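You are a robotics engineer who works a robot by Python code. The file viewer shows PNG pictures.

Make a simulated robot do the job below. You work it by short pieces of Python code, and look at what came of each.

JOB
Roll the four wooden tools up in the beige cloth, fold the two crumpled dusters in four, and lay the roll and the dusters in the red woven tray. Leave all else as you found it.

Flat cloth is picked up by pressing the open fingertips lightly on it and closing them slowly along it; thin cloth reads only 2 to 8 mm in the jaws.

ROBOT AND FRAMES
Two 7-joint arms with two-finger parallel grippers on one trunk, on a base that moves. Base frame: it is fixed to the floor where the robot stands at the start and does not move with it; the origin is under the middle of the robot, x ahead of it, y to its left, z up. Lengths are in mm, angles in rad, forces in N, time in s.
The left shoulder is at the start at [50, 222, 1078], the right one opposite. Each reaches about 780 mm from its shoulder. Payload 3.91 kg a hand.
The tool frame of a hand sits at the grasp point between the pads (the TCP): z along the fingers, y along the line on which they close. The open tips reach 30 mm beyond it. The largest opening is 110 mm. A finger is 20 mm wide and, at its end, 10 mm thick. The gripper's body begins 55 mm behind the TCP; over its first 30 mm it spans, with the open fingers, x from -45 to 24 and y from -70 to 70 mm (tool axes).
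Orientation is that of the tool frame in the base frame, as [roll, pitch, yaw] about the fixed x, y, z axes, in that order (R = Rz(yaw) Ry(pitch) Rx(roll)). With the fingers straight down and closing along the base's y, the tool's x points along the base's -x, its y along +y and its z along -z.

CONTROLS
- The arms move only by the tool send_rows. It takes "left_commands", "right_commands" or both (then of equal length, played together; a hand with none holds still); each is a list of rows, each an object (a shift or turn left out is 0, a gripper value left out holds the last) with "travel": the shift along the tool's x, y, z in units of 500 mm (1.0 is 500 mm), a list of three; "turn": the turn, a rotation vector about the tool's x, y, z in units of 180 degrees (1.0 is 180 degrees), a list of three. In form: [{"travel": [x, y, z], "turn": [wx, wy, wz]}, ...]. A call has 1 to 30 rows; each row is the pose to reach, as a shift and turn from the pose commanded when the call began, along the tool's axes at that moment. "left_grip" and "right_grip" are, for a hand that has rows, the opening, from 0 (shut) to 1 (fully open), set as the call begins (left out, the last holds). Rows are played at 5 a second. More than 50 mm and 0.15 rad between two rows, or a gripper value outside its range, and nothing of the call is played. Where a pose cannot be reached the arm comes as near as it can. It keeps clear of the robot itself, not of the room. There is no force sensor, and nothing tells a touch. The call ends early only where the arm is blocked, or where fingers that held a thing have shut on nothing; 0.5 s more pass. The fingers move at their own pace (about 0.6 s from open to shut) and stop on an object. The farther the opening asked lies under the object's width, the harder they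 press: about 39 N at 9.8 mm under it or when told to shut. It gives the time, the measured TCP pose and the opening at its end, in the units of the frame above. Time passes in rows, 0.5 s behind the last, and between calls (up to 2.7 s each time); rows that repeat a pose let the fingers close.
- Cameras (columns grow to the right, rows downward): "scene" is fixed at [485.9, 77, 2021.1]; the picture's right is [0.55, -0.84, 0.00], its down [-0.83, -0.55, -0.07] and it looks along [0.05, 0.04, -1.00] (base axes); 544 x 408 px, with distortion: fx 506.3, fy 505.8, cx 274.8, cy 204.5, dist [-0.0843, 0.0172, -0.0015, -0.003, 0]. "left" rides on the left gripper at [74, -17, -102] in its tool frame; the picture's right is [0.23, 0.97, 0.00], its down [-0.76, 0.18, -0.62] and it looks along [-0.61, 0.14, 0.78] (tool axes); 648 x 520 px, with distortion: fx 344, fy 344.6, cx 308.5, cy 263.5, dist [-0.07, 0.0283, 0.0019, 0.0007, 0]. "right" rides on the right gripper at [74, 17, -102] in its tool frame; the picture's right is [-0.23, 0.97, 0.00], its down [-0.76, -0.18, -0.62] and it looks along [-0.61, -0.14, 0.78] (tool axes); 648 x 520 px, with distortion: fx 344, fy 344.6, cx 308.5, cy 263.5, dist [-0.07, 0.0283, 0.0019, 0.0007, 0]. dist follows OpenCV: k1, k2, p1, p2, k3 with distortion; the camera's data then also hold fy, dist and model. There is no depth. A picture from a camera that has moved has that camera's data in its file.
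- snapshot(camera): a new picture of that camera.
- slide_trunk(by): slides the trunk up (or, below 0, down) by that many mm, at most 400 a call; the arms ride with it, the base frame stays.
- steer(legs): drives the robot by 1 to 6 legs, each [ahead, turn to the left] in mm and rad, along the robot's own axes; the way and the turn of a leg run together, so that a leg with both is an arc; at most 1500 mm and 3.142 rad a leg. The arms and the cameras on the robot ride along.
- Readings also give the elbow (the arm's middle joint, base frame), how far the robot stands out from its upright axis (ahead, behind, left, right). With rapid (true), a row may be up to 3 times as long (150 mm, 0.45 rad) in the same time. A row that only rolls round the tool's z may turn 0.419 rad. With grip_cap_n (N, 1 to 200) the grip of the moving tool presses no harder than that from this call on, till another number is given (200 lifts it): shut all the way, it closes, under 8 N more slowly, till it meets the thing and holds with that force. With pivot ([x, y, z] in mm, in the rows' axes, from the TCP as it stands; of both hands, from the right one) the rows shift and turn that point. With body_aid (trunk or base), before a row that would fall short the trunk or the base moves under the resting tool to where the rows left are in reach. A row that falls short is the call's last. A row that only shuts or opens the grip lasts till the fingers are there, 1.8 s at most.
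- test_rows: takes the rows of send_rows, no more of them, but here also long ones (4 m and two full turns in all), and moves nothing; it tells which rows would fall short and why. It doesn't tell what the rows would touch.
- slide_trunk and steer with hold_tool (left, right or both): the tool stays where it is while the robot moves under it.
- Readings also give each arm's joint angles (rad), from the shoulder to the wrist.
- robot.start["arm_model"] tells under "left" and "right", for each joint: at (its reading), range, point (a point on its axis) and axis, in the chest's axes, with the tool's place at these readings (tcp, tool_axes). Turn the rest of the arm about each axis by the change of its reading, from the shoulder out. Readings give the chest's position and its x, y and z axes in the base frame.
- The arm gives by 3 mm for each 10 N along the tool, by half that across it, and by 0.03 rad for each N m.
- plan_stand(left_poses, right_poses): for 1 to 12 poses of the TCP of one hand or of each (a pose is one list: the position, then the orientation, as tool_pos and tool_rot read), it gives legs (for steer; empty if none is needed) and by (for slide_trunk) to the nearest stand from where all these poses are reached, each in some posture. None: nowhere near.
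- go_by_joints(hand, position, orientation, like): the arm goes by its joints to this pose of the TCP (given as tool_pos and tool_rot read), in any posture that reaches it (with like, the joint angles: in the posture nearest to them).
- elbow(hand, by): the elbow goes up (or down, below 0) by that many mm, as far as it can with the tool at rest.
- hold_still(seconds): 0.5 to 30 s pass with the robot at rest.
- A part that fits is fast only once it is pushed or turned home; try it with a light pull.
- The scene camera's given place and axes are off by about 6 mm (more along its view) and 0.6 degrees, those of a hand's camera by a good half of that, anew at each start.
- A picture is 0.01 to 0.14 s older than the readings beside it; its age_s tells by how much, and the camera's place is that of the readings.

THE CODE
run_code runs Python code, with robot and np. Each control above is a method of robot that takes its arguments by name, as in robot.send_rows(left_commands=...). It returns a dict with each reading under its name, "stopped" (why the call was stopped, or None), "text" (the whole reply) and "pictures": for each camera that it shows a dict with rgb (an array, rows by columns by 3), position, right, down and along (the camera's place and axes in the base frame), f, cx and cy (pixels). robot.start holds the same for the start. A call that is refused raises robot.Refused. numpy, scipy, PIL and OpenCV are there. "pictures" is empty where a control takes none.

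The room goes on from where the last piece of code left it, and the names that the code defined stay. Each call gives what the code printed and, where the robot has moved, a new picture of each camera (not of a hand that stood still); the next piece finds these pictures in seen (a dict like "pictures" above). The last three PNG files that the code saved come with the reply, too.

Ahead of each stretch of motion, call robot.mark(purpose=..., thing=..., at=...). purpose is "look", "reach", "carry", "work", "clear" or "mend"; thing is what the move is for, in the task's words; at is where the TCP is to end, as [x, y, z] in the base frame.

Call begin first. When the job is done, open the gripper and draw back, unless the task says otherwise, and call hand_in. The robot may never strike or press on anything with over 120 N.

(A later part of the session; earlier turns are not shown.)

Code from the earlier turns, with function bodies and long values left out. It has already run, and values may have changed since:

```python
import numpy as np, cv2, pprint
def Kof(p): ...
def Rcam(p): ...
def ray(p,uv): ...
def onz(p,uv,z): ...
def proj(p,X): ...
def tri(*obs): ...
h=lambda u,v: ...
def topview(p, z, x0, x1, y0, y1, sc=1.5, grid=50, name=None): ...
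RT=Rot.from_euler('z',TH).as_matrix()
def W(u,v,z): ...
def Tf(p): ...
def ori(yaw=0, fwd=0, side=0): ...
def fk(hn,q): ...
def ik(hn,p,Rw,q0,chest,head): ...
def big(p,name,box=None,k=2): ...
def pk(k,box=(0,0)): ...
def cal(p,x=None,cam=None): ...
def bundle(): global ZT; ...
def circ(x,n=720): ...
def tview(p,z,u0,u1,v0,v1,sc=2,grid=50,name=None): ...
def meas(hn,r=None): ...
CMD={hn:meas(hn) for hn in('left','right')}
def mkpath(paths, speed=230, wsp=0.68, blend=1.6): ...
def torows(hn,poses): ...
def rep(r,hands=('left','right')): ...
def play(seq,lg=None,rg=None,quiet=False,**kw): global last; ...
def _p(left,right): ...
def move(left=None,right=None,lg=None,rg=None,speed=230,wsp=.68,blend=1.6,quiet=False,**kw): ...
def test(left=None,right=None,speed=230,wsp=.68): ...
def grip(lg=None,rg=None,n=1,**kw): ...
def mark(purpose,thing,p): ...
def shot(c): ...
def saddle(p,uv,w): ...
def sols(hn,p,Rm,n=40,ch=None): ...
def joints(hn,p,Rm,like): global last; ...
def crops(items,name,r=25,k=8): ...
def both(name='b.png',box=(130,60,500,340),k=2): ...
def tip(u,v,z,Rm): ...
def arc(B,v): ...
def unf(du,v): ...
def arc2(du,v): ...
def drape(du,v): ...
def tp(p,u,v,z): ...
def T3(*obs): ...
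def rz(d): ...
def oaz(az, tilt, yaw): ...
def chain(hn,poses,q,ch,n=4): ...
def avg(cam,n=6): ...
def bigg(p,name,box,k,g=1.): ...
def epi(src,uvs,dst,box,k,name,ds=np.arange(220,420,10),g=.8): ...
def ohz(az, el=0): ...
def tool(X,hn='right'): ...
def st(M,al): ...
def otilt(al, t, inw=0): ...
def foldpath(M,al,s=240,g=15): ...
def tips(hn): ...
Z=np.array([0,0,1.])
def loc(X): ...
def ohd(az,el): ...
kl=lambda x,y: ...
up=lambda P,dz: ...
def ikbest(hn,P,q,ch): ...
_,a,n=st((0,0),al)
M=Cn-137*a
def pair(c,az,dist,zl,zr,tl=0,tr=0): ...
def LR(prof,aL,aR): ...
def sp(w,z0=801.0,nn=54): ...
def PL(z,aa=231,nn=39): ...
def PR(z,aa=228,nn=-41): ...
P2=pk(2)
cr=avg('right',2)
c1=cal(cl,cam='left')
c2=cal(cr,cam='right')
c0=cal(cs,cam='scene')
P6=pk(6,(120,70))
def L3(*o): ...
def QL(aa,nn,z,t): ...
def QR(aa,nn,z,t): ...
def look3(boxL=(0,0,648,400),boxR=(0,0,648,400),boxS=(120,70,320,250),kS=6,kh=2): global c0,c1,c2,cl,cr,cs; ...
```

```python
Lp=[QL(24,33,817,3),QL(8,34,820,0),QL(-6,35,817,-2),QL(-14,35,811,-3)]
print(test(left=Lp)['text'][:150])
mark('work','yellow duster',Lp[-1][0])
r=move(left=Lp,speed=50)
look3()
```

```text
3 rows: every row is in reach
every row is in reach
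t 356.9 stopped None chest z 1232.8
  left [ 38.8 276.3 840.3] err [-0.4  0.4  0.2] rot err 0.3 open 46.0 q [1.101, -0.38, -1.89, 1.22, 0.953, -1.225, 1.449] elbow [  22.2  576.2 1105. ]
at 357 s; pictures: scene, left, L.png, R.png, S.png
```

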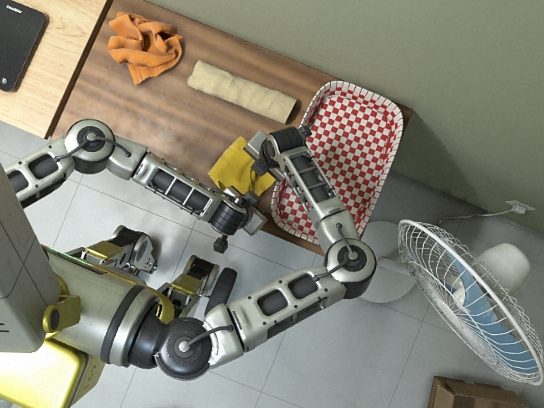

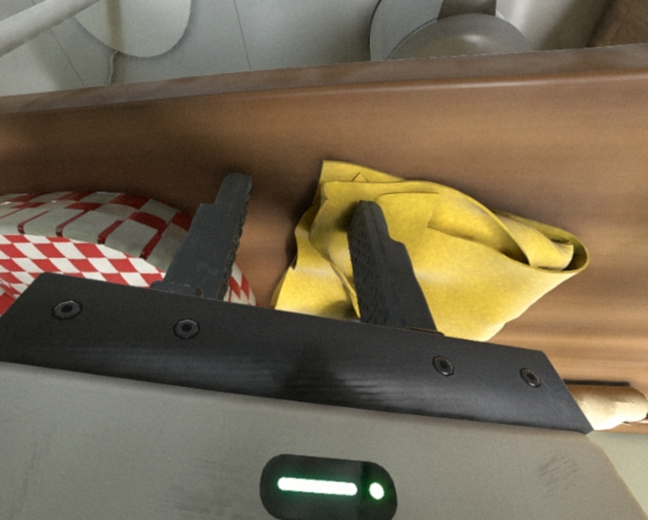

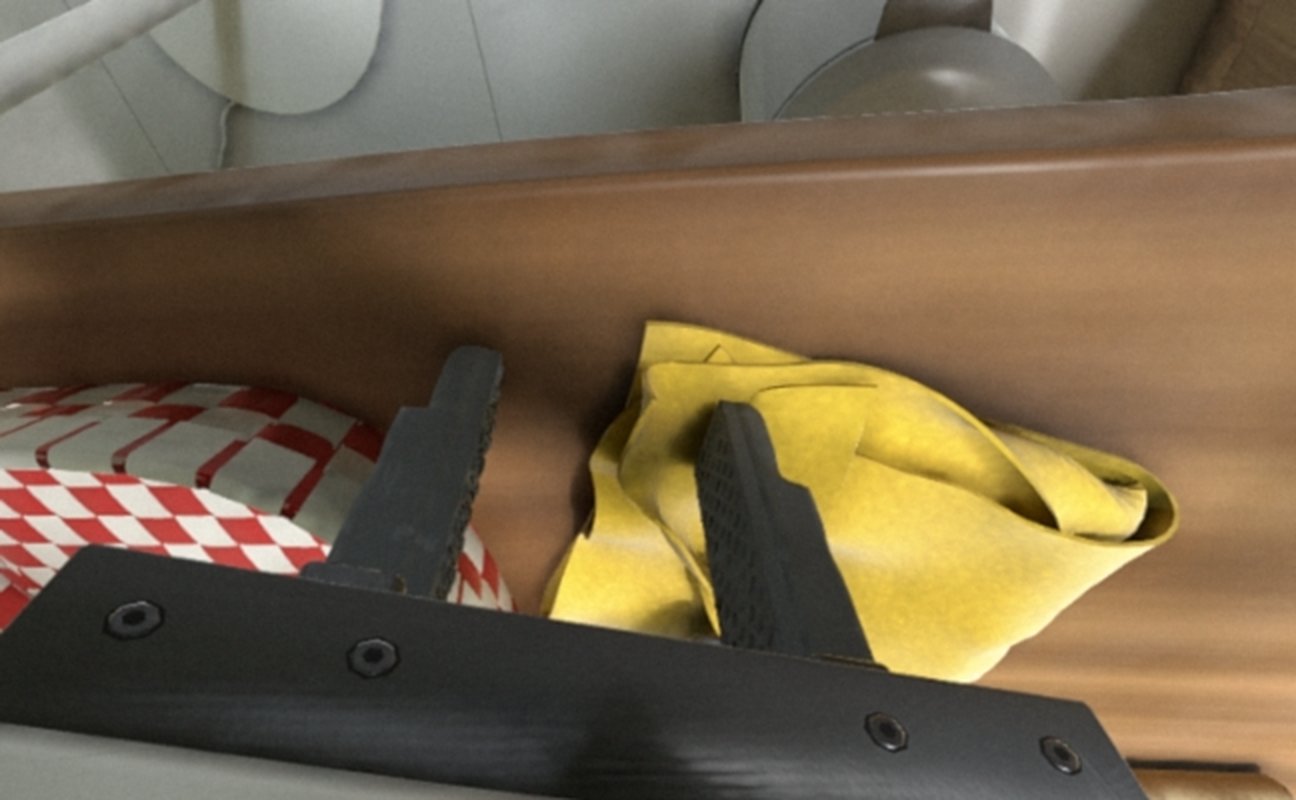

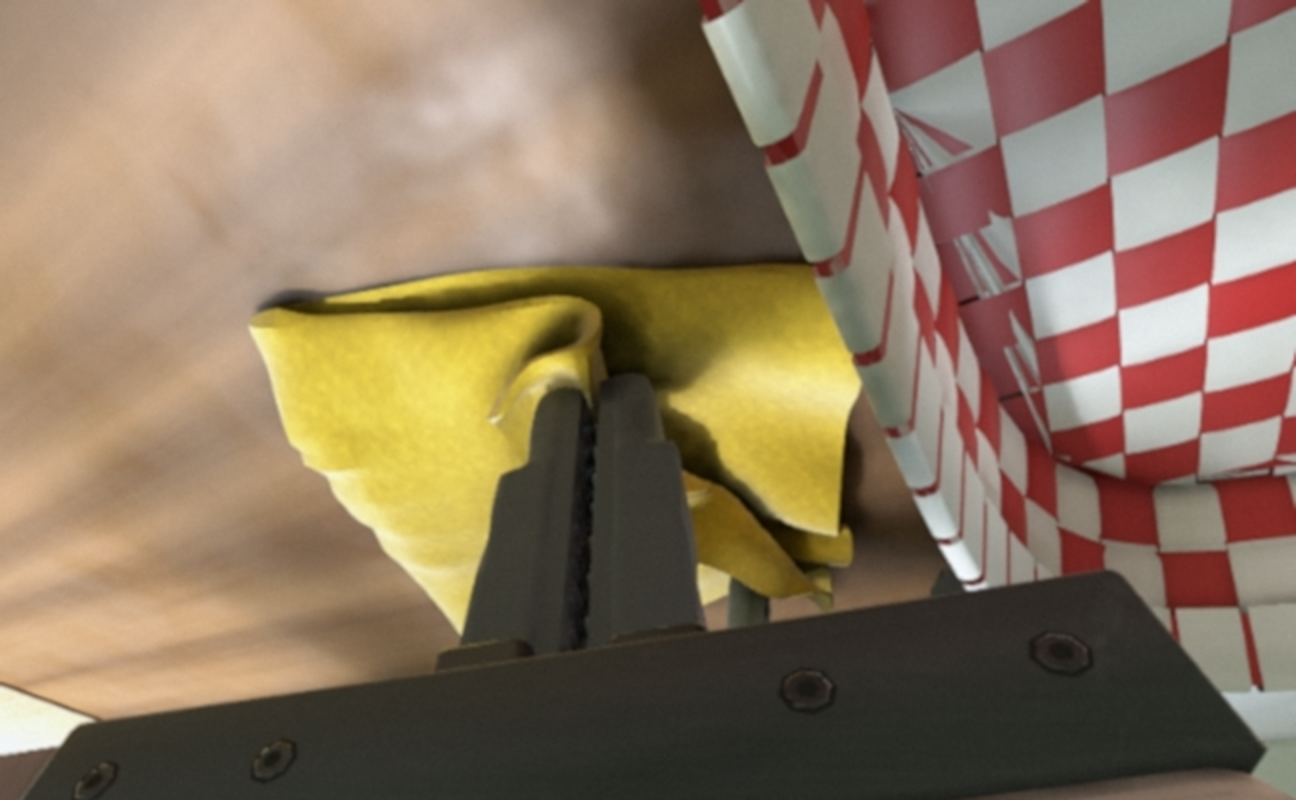

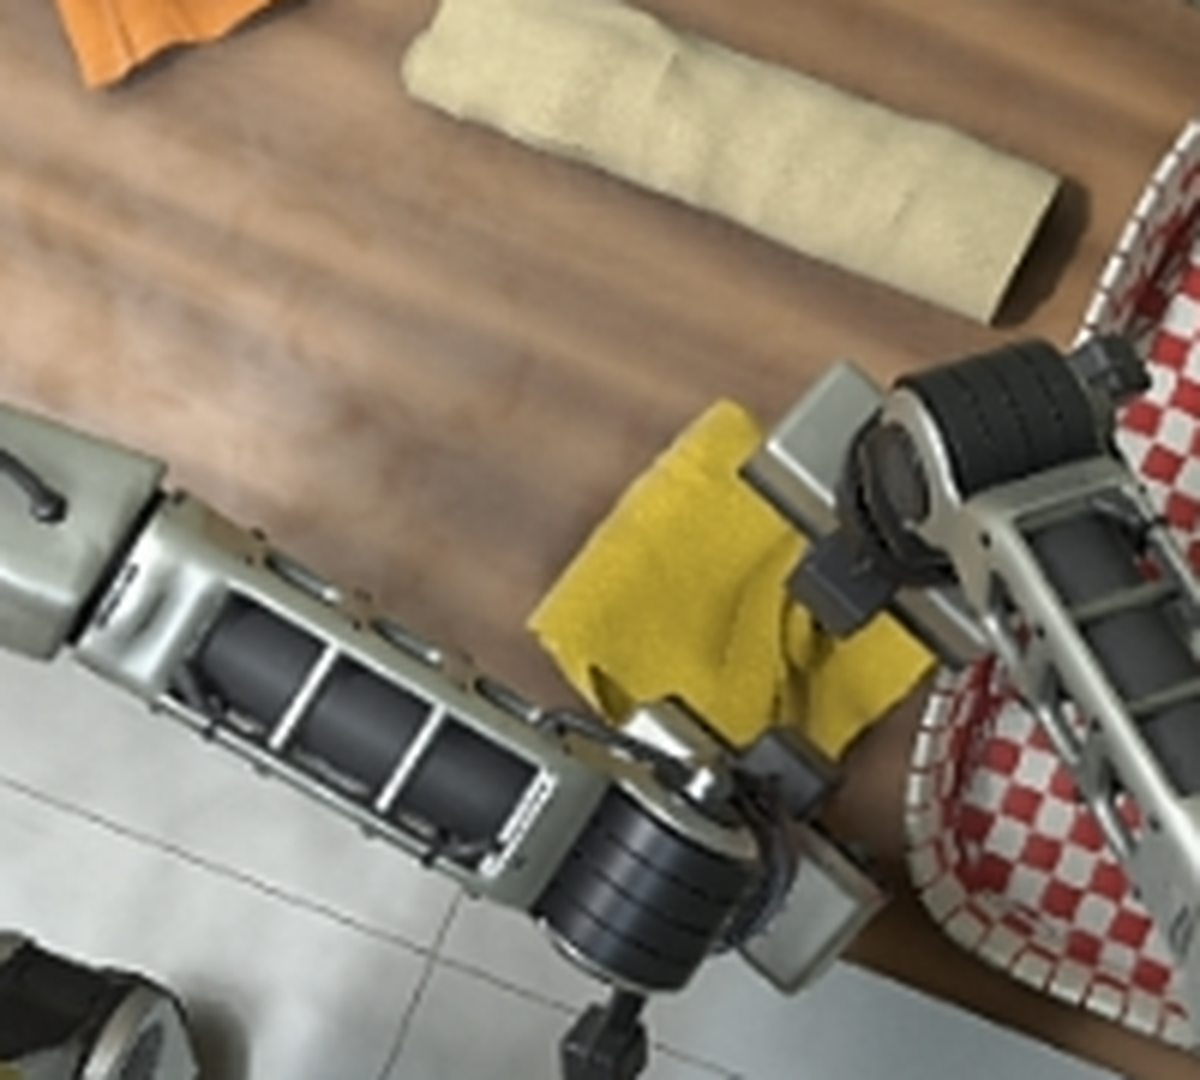

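```python
r=play({'right':[QR(43,-41,817,8),QR(42,-41,816,4),QR(42,-41,816,2)]},rg=50)
look3()
```

```text
t 358.3 stopped None chest z 1232.8
  right [141.6 295.3 845.3] err [-0.9 -0.   0.2] rot err 0.4 open 49.8 q [1.276, 0.712, -1.829, 1.55, 1.593, -1.173, -1.986] elbow [  10.4   80.5 1159. ]
at 358 s; pictures: scene, right, L.png, R.png, S.png
```

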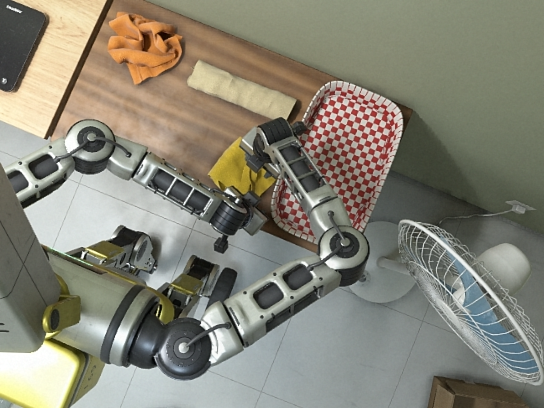

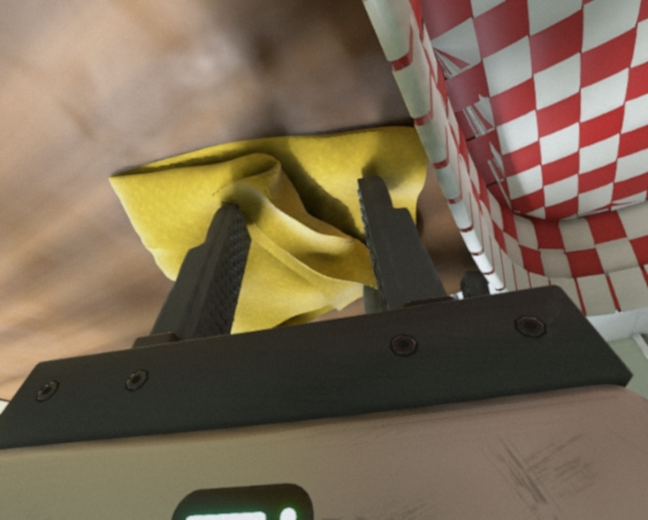

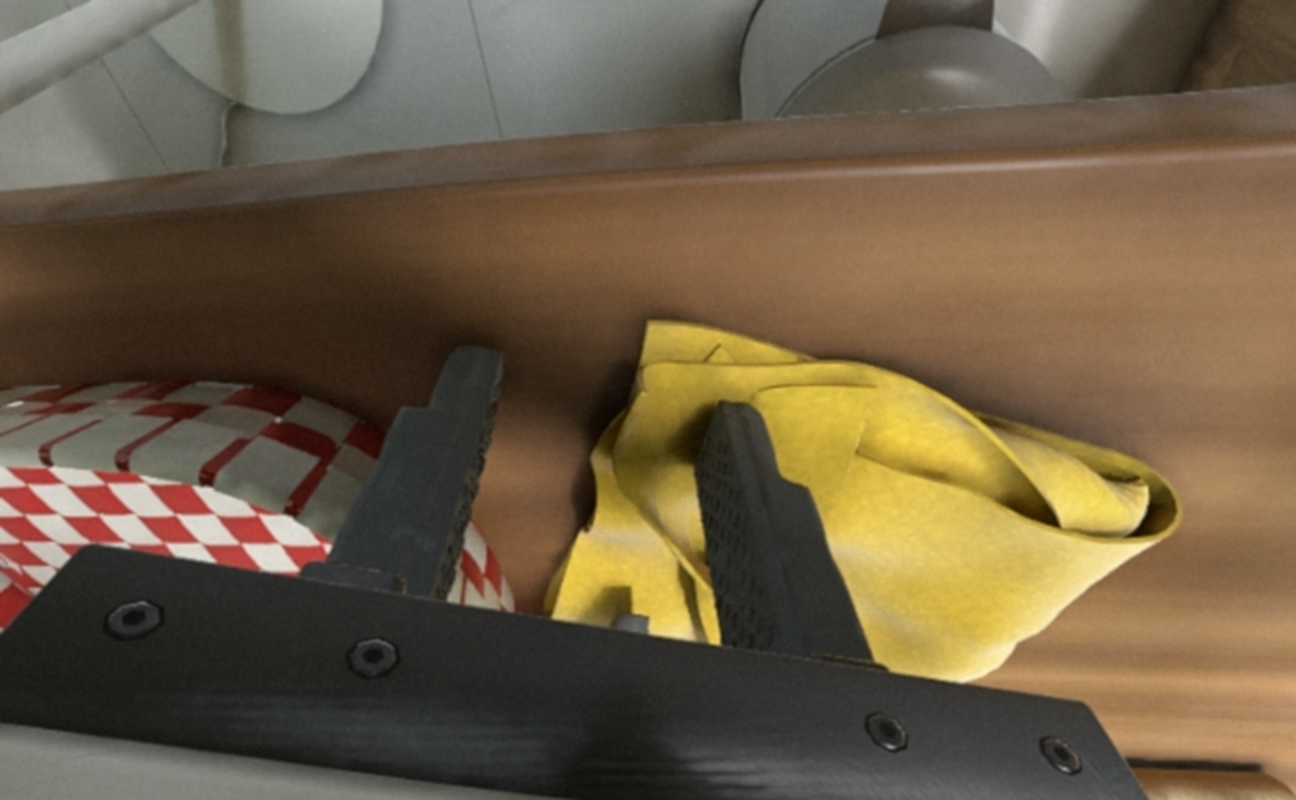

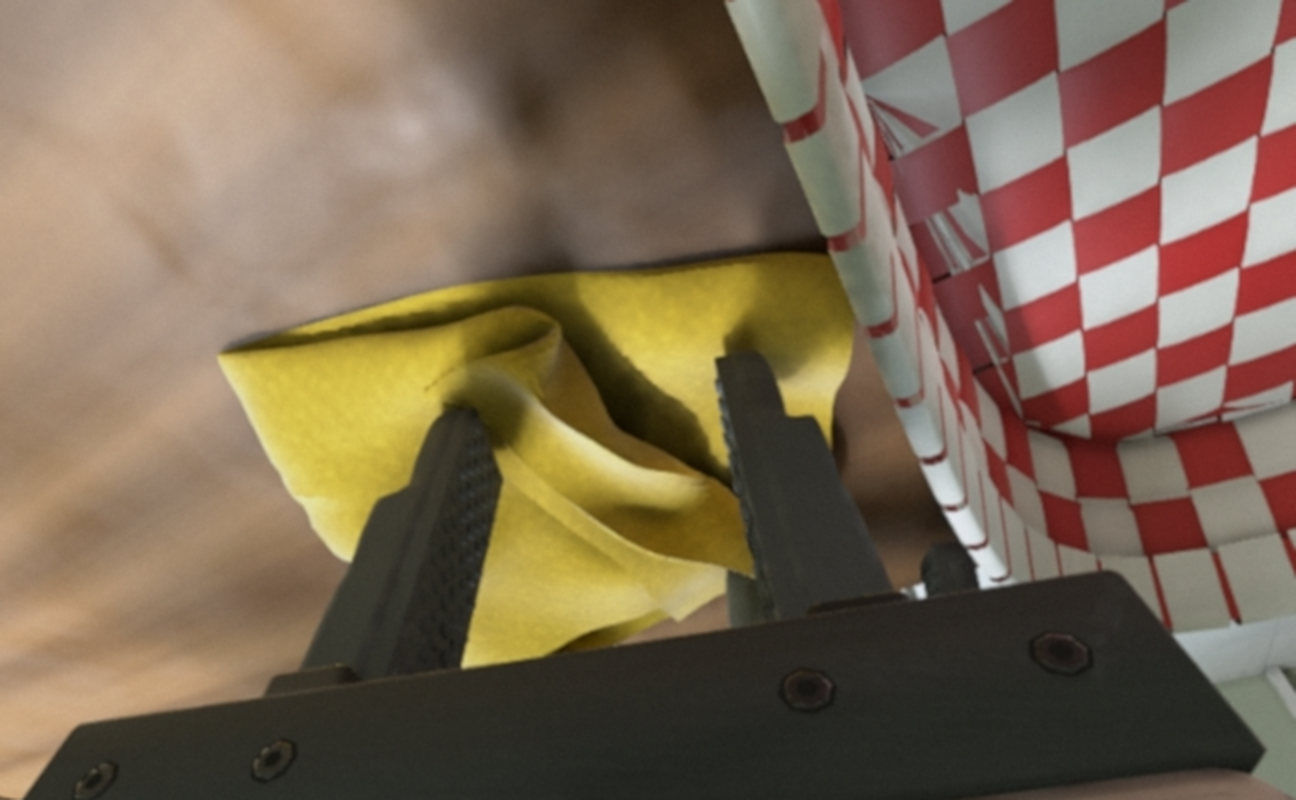

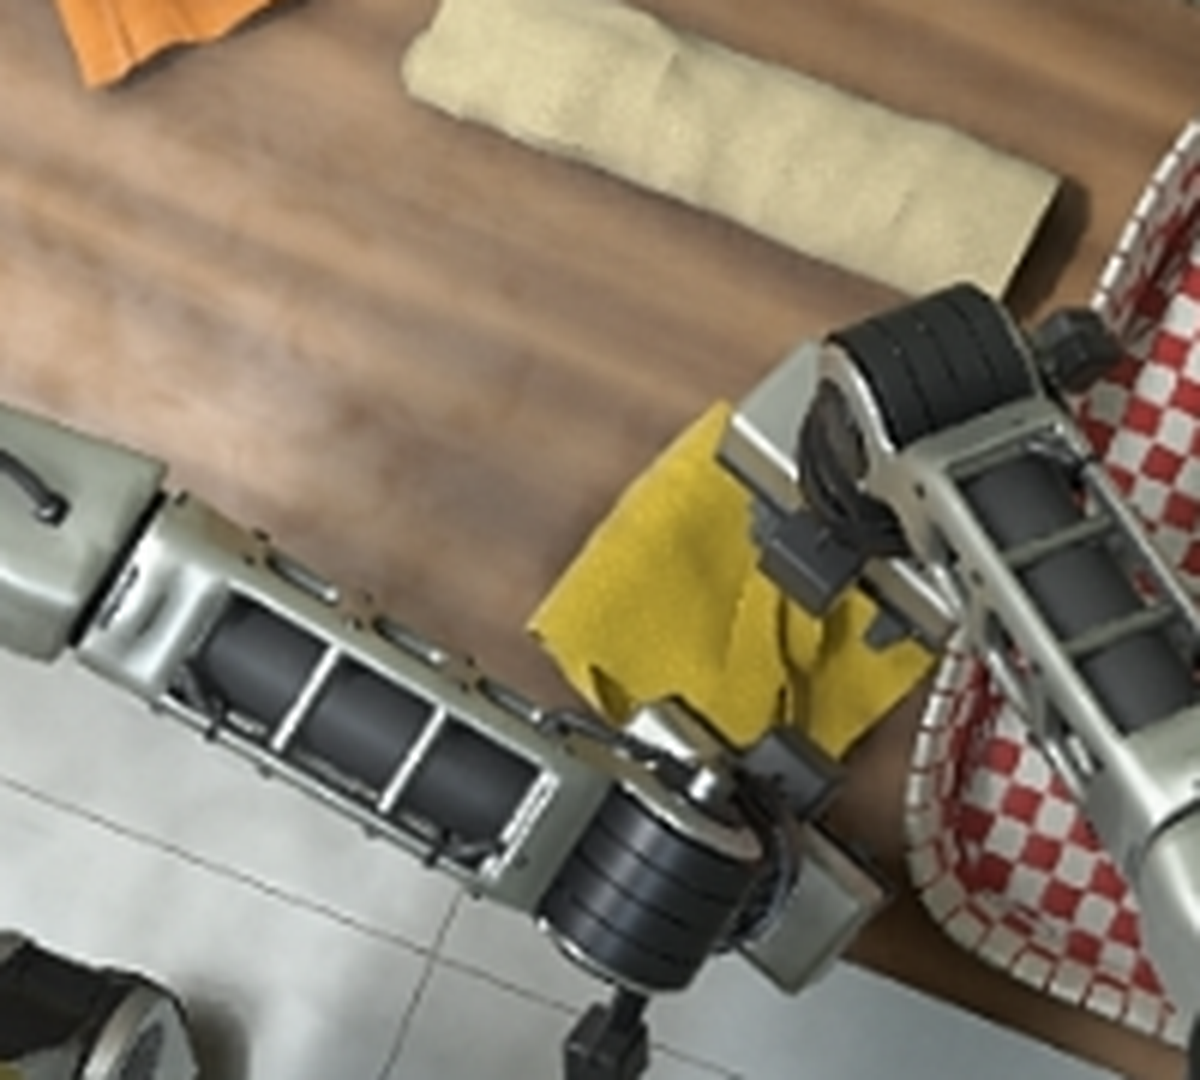

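```python
print('corner',L3((c1,P2(877,385)),(c2,P2(678,622))))
for q in [(425,390),(500,475),(560,520),(620,565)]:
    print(q,loc(Tf(onz(c2,P2(*q),814))),loc(Tf(onz(c2,P2(*q),822))))
for q in [(757,590),(740,610),(728,660),(722,690)]: print(loc(Tf(onz(c0,P6(*q),818))))
def OF(hn,aa,nn,z,t,op,side=14):
    Rm=otilt(160,t,-side) if hn=='left' else otilt(340,-t,-side)
    y=Rm[:,1]*np.sign(Rm[:,1]@(RT@a))
    p,_=tip(*(M+aa*a+nn*n+z*Z),Rm)
    return (p-y*op/2,Rm)
Lp=[OF('left',20,35,832,-10,46),OF('left',55,32,830,-28,46),OF('left',56,32,812,-28,46)]
Rp=[OF('right',70,-41,824,-12,50),OF('right',76,-41,822,-28,50),OF('right',76,-41,812,-28,50)]
print(test(left=Lp,right=Rp)['text'][:200])
bigg(cr,'R.png',(170,110,430,330),5)
```

```text
corner (array([ 36.3,  60.3, 809.7]), [0.9, 0.9])
(425, 390) [ 73.9 -54.1 814. ] [ 69.7 -60.2 822. ]
(500, 475) [ 67.7 -25.4 814. ] [ 63.9 -33.6 822. ]
(560, 520) [ 58.5  -5.5 814. ] [ 55.4 -15.2 822. ]
(620, 565) [ 47.7  18.  814. ] [ 45.4   6.7 822. ]
[ 57.3 -17.9 818. ]
[ 56.9  -7.4 818. ]
[ 46.9  10.6 818. ]
[ 40.6  21.1 818. ]
7 rows: every row is in reach
every row is in reach
at 358 s; pictures: scene, R.png
```

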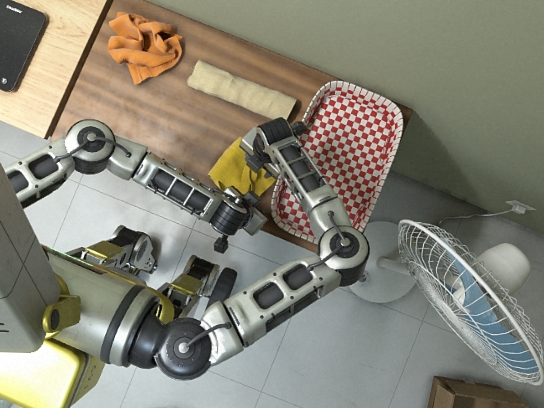

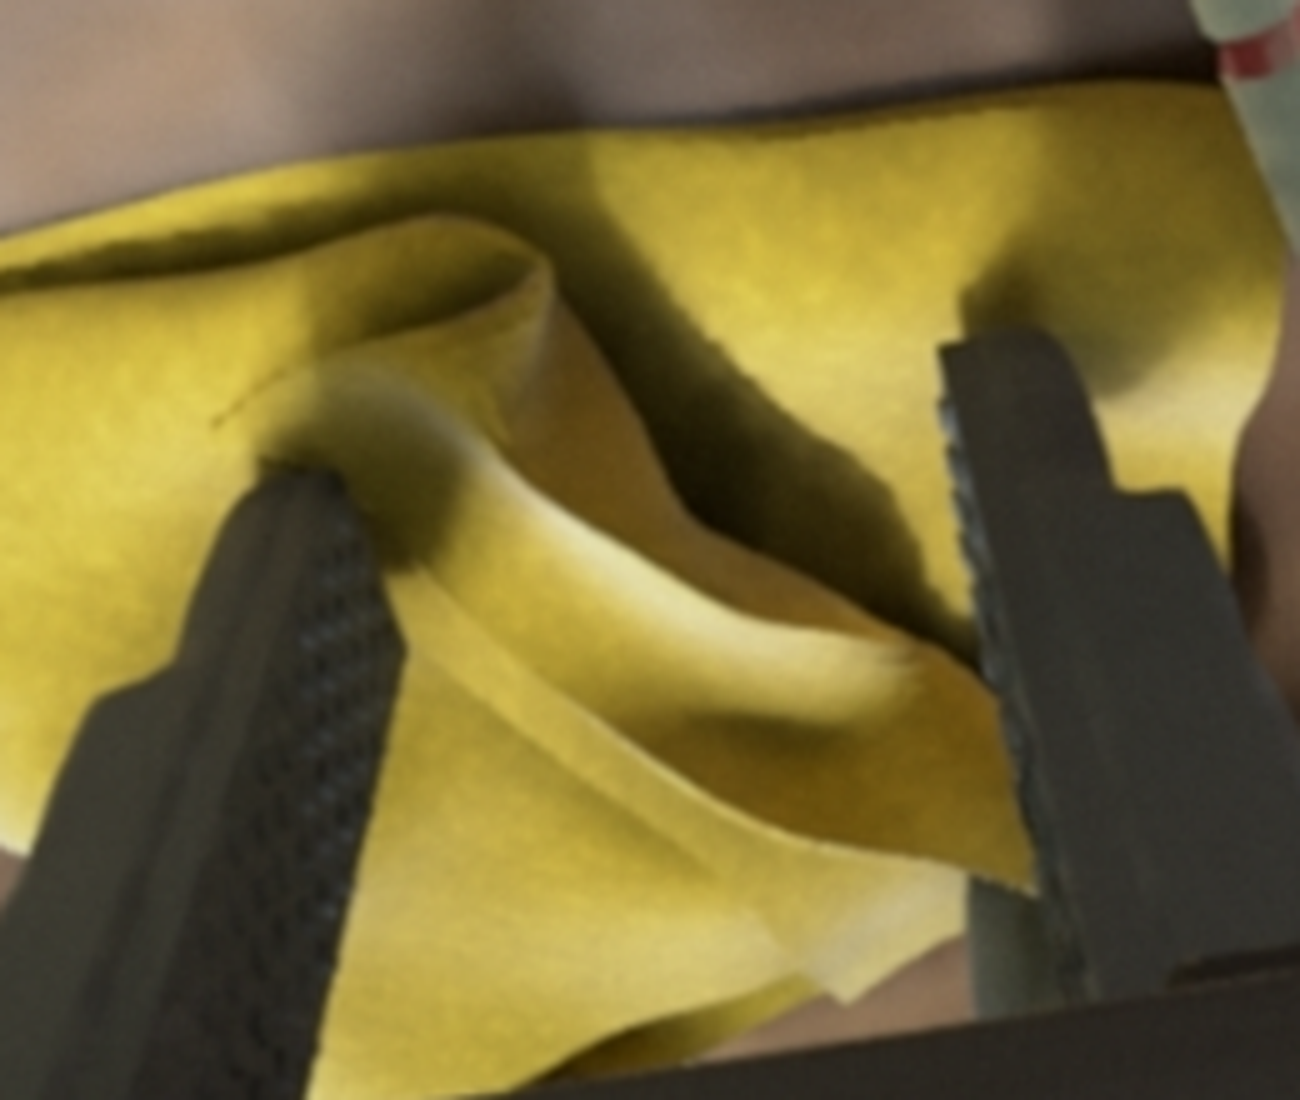

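```python
OP=90
Lp=[OF('left',30,35,835,-14,OP),OF('left',56,30,832,-30,OP),OF('left',57,29,811,-30,OP)]
Rp=[OF('right',82,-41,830,-16,OP),OF('right',82,-42,828,-30,OP),OF('right',80,-43,811,-30,OP)]
print(test(left=Lp,right=Rp)['text'][:200])
mark('work','yellow duster',Rp[-1][0])
# first lift with the old opening, so that the opening fingers drag nothing
def up(hn,dz): return (CMD[hn][0]+np.array([0,0,dz]),CMD[hn][1])
r=play({'left':[up('left',12),up('left',24)],'right':[up('right',12),up('right',24)]},quiet=True)
r=move(left=Lp[1:],right=Rp[1:],lg=OP,rg=OP,speed=80)
look3()
```

```text
7 rows: every row is in reach
every row is in reach
t 361.1 stopped None chest z 1232.5
  left [ 60.  316.3 860.2] err [-0.2 -0.   1.5] rot err 0.2 open 90.1 q [1.061, 0.051, -1.756, 1.564, 0.941, -0.817, 1.381] elbow [  43.1  700.5 1084. ]
  right [148.8 307.5 858.6] err [-0.6 -0.8 -0.1] rot err 0.2 open 89.8 q [1.344, 0.318, -1.969, 1.218, 1.625, -1.625, -1.792] elbow [  63.9  184.2 1160. ]
at 361 s; pictures: scene, right, left, L.png, R.png, S.png
```

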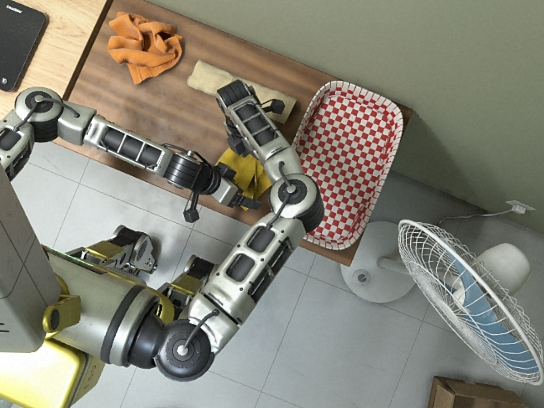

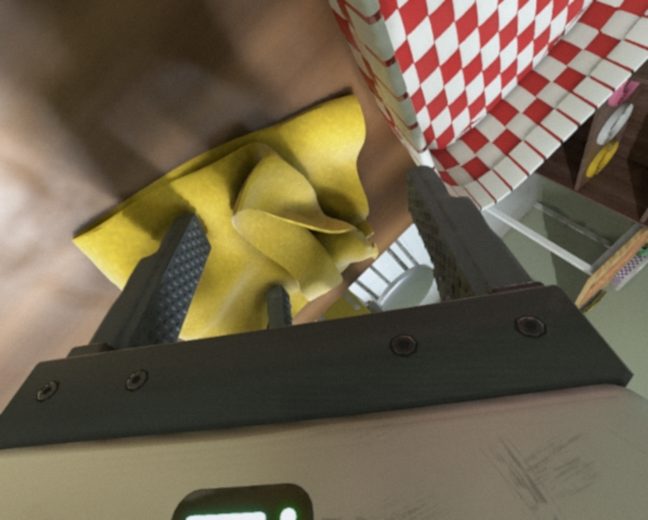

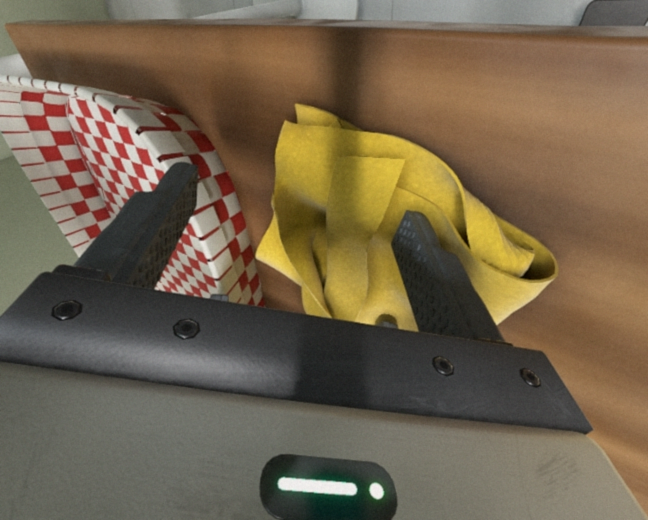

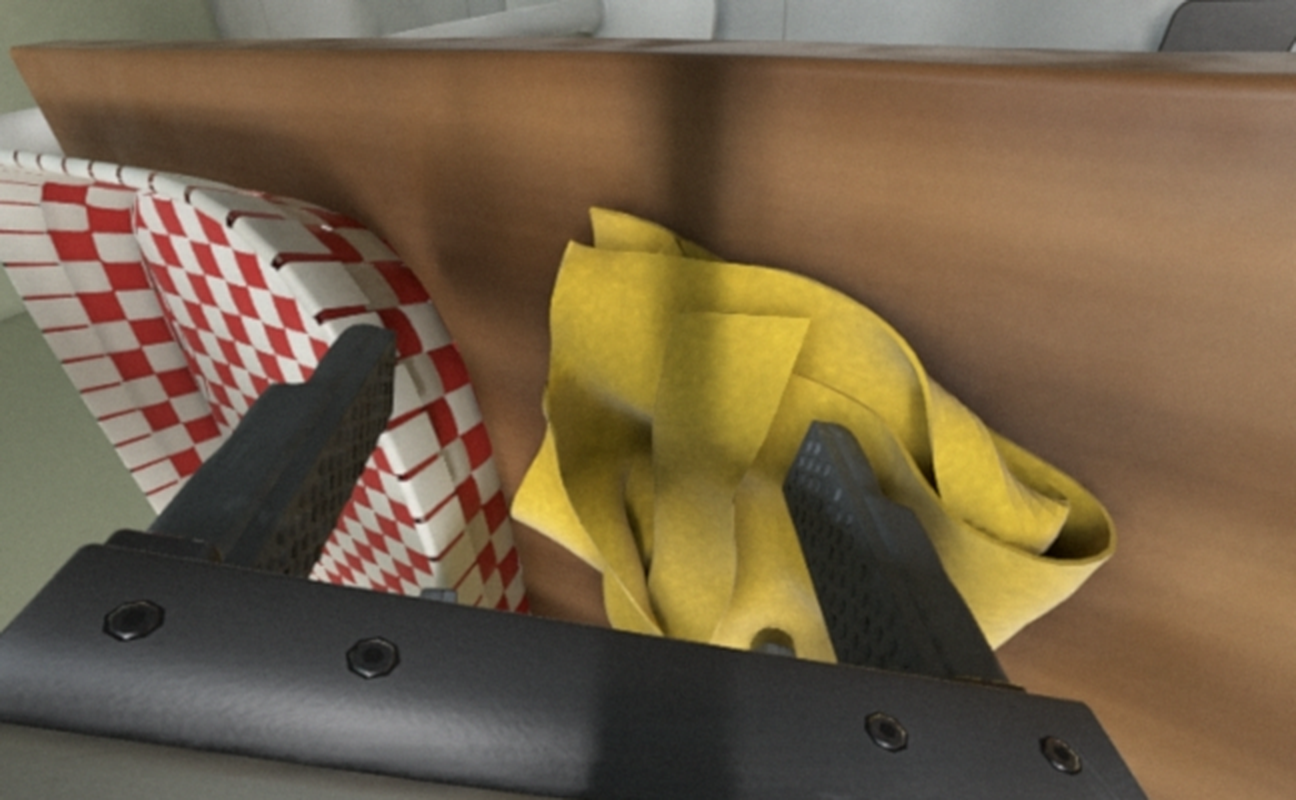

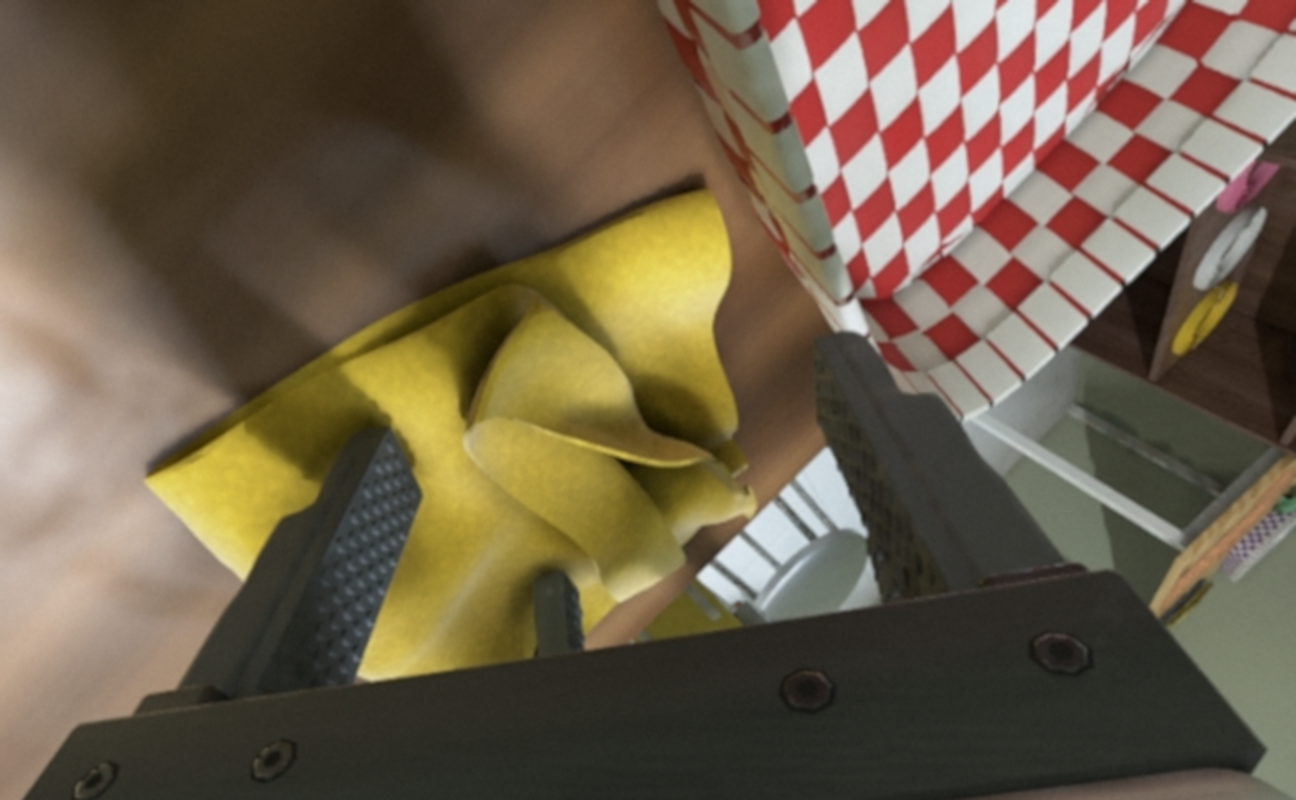

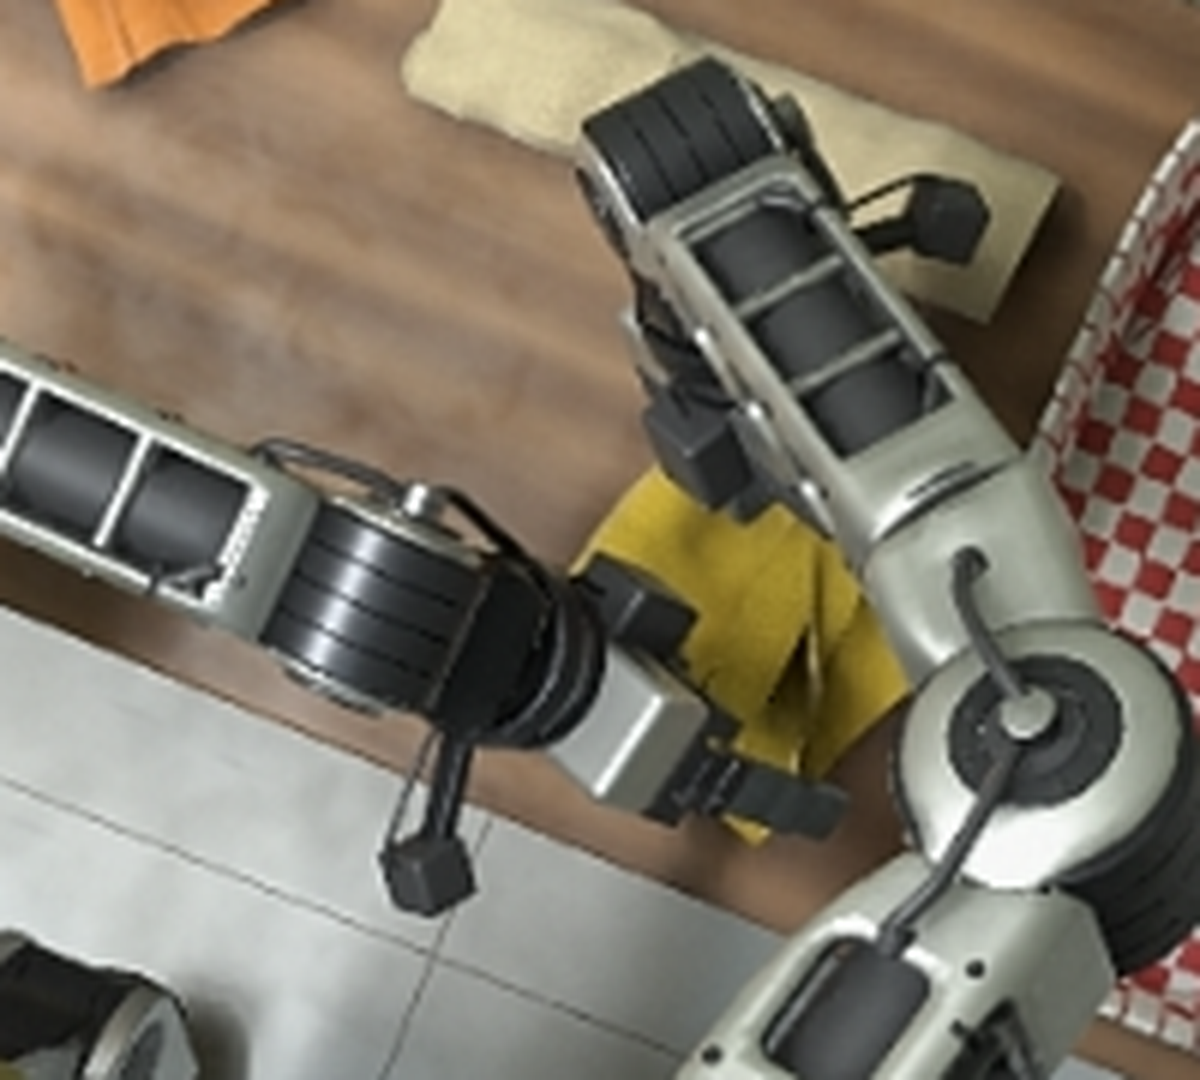

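```python
Rp=[OF('right',x,nn,z,-30,OP) for x,nn,z in [(64,-42,812),(50,-41,817),(35,-41,829),(18,-41,829),(4,-41,821),(1,-41,814)]]
print(test(right=Rp)['text'][:200])
mark('work','yellow duster',Rp[-1][0])
r=move(right=Rp,speed=50)
look3()
```

```text
4 rows: every row is in reach
every row is in reach
t 363.7 stopped None chest z 1231.7
  right [119.7 233.9 861.6] err [-0.8 -0.9 -0.1] rot err 0.0 open 89.8 q [1.389, 0.562, -2.025, 1.459, 1.571, -1.574, -1.794] elbow [  39.7  116.6 1176. ]
at 364 s; pictures: scene, right, L.png, R.png, S.png
```

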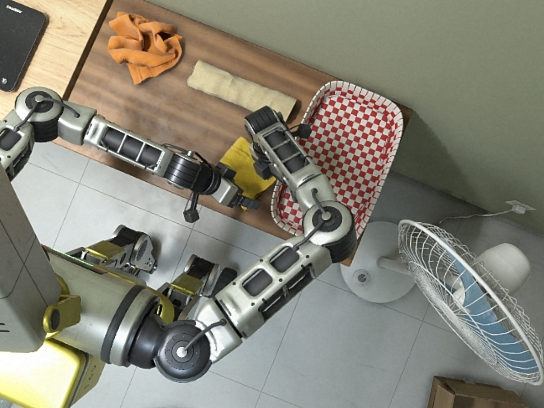

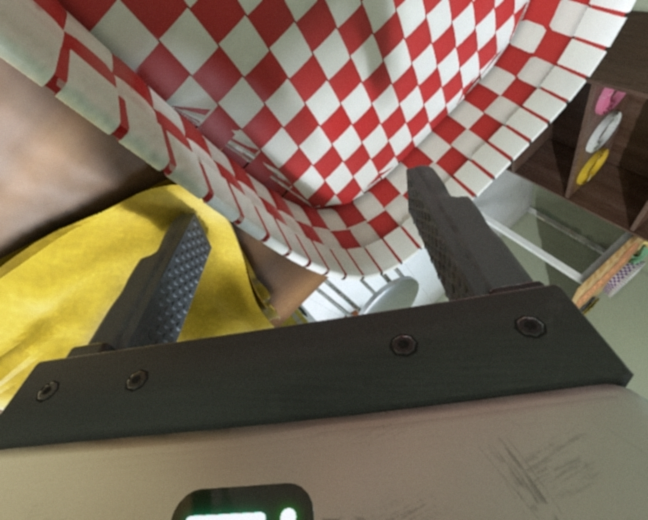

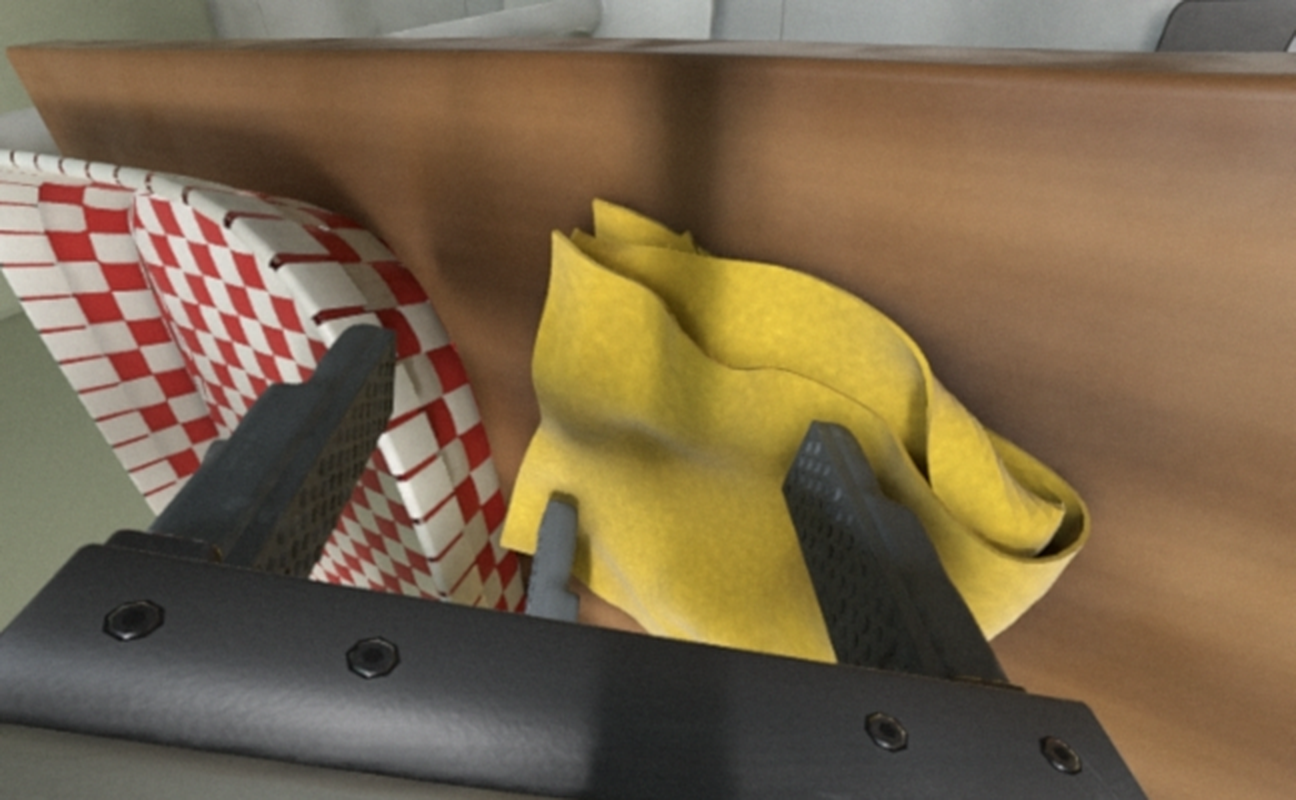

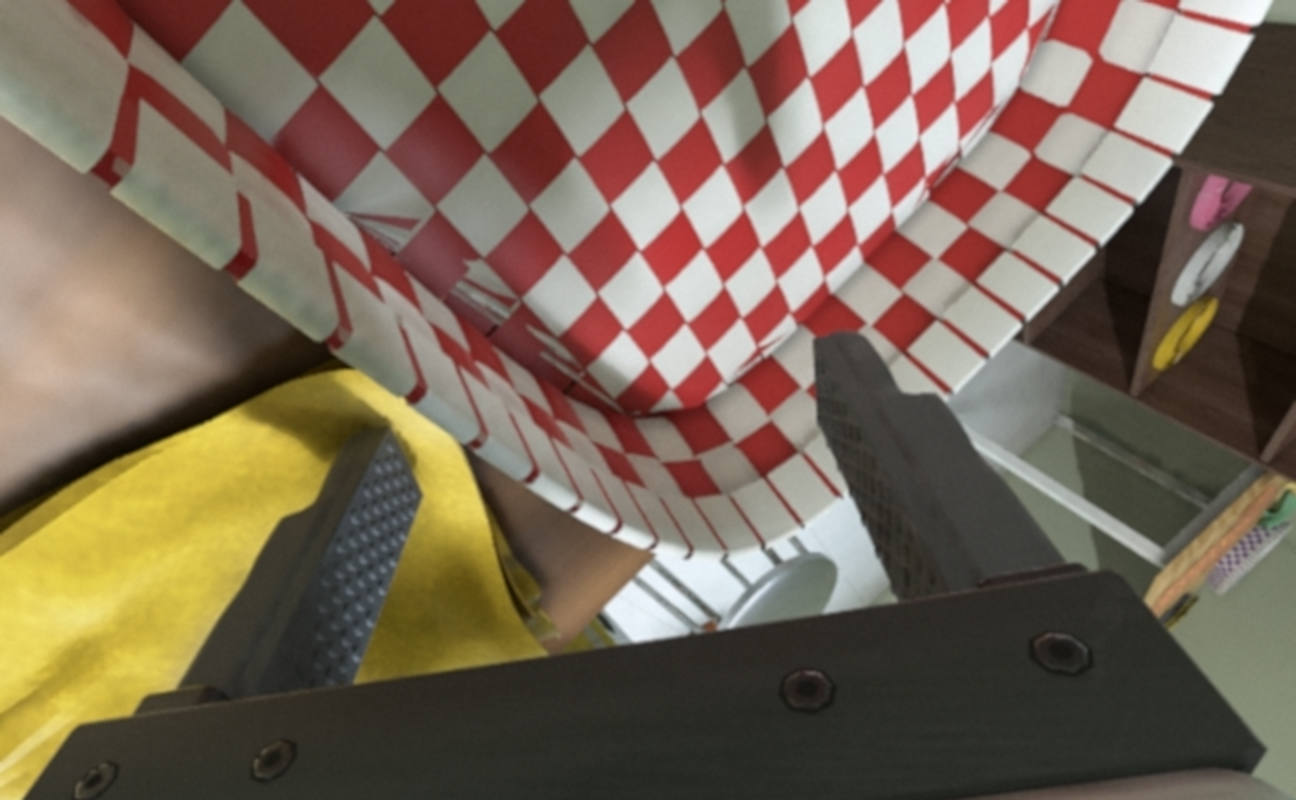

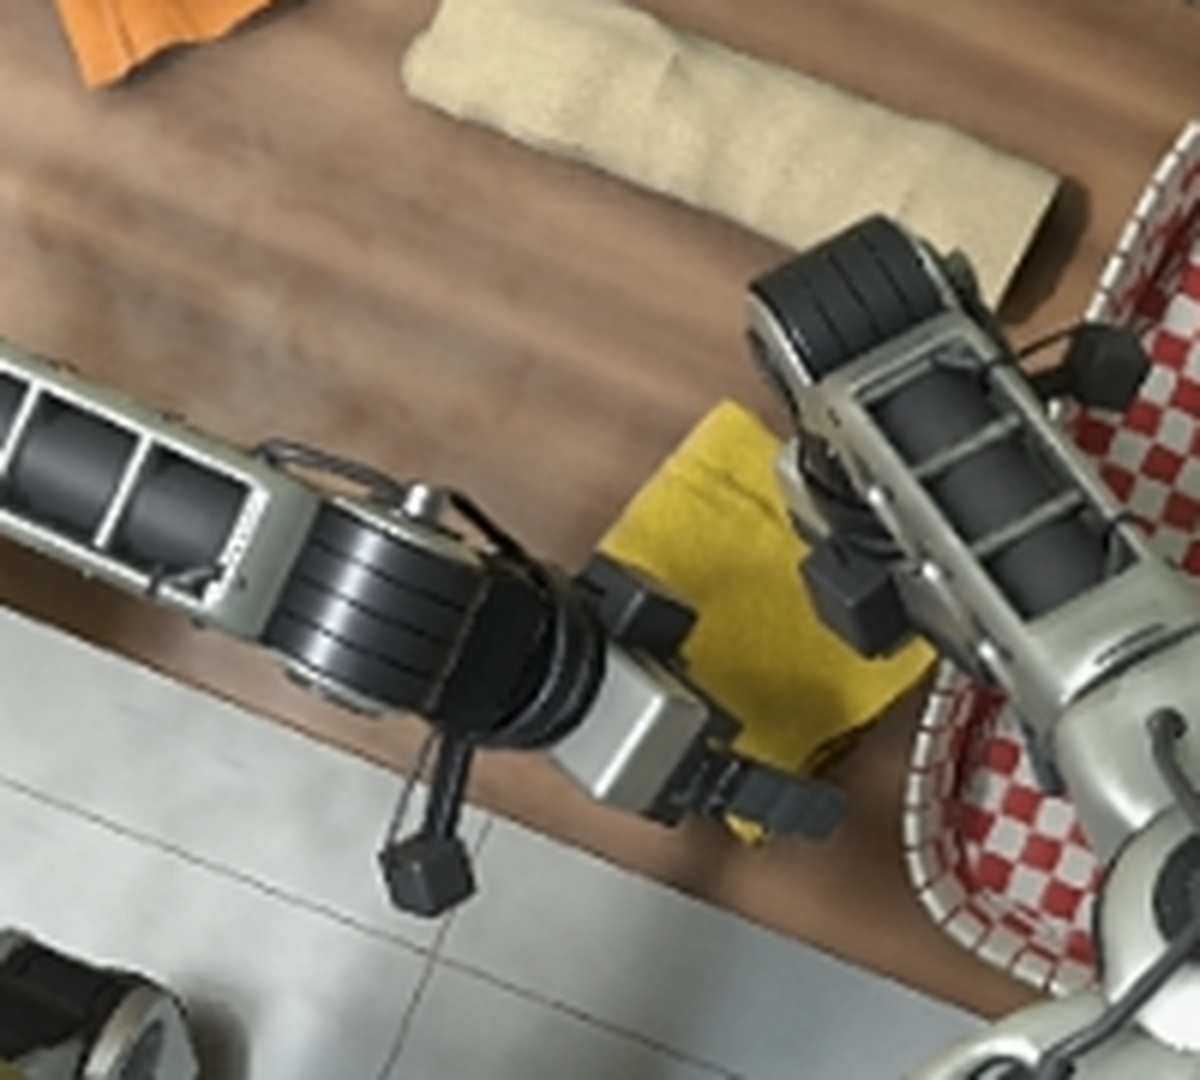

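```python
cs=avg('scene',10); c0=cal(cs,cam='scene')
bigg(cs,'O.png',(95,0,195,95),12,.9)
_=tview(c0,812,180,420,530,800,4,50,'OT.png')
```

```text
at 364 s; pictures: O.png, OT.png
```

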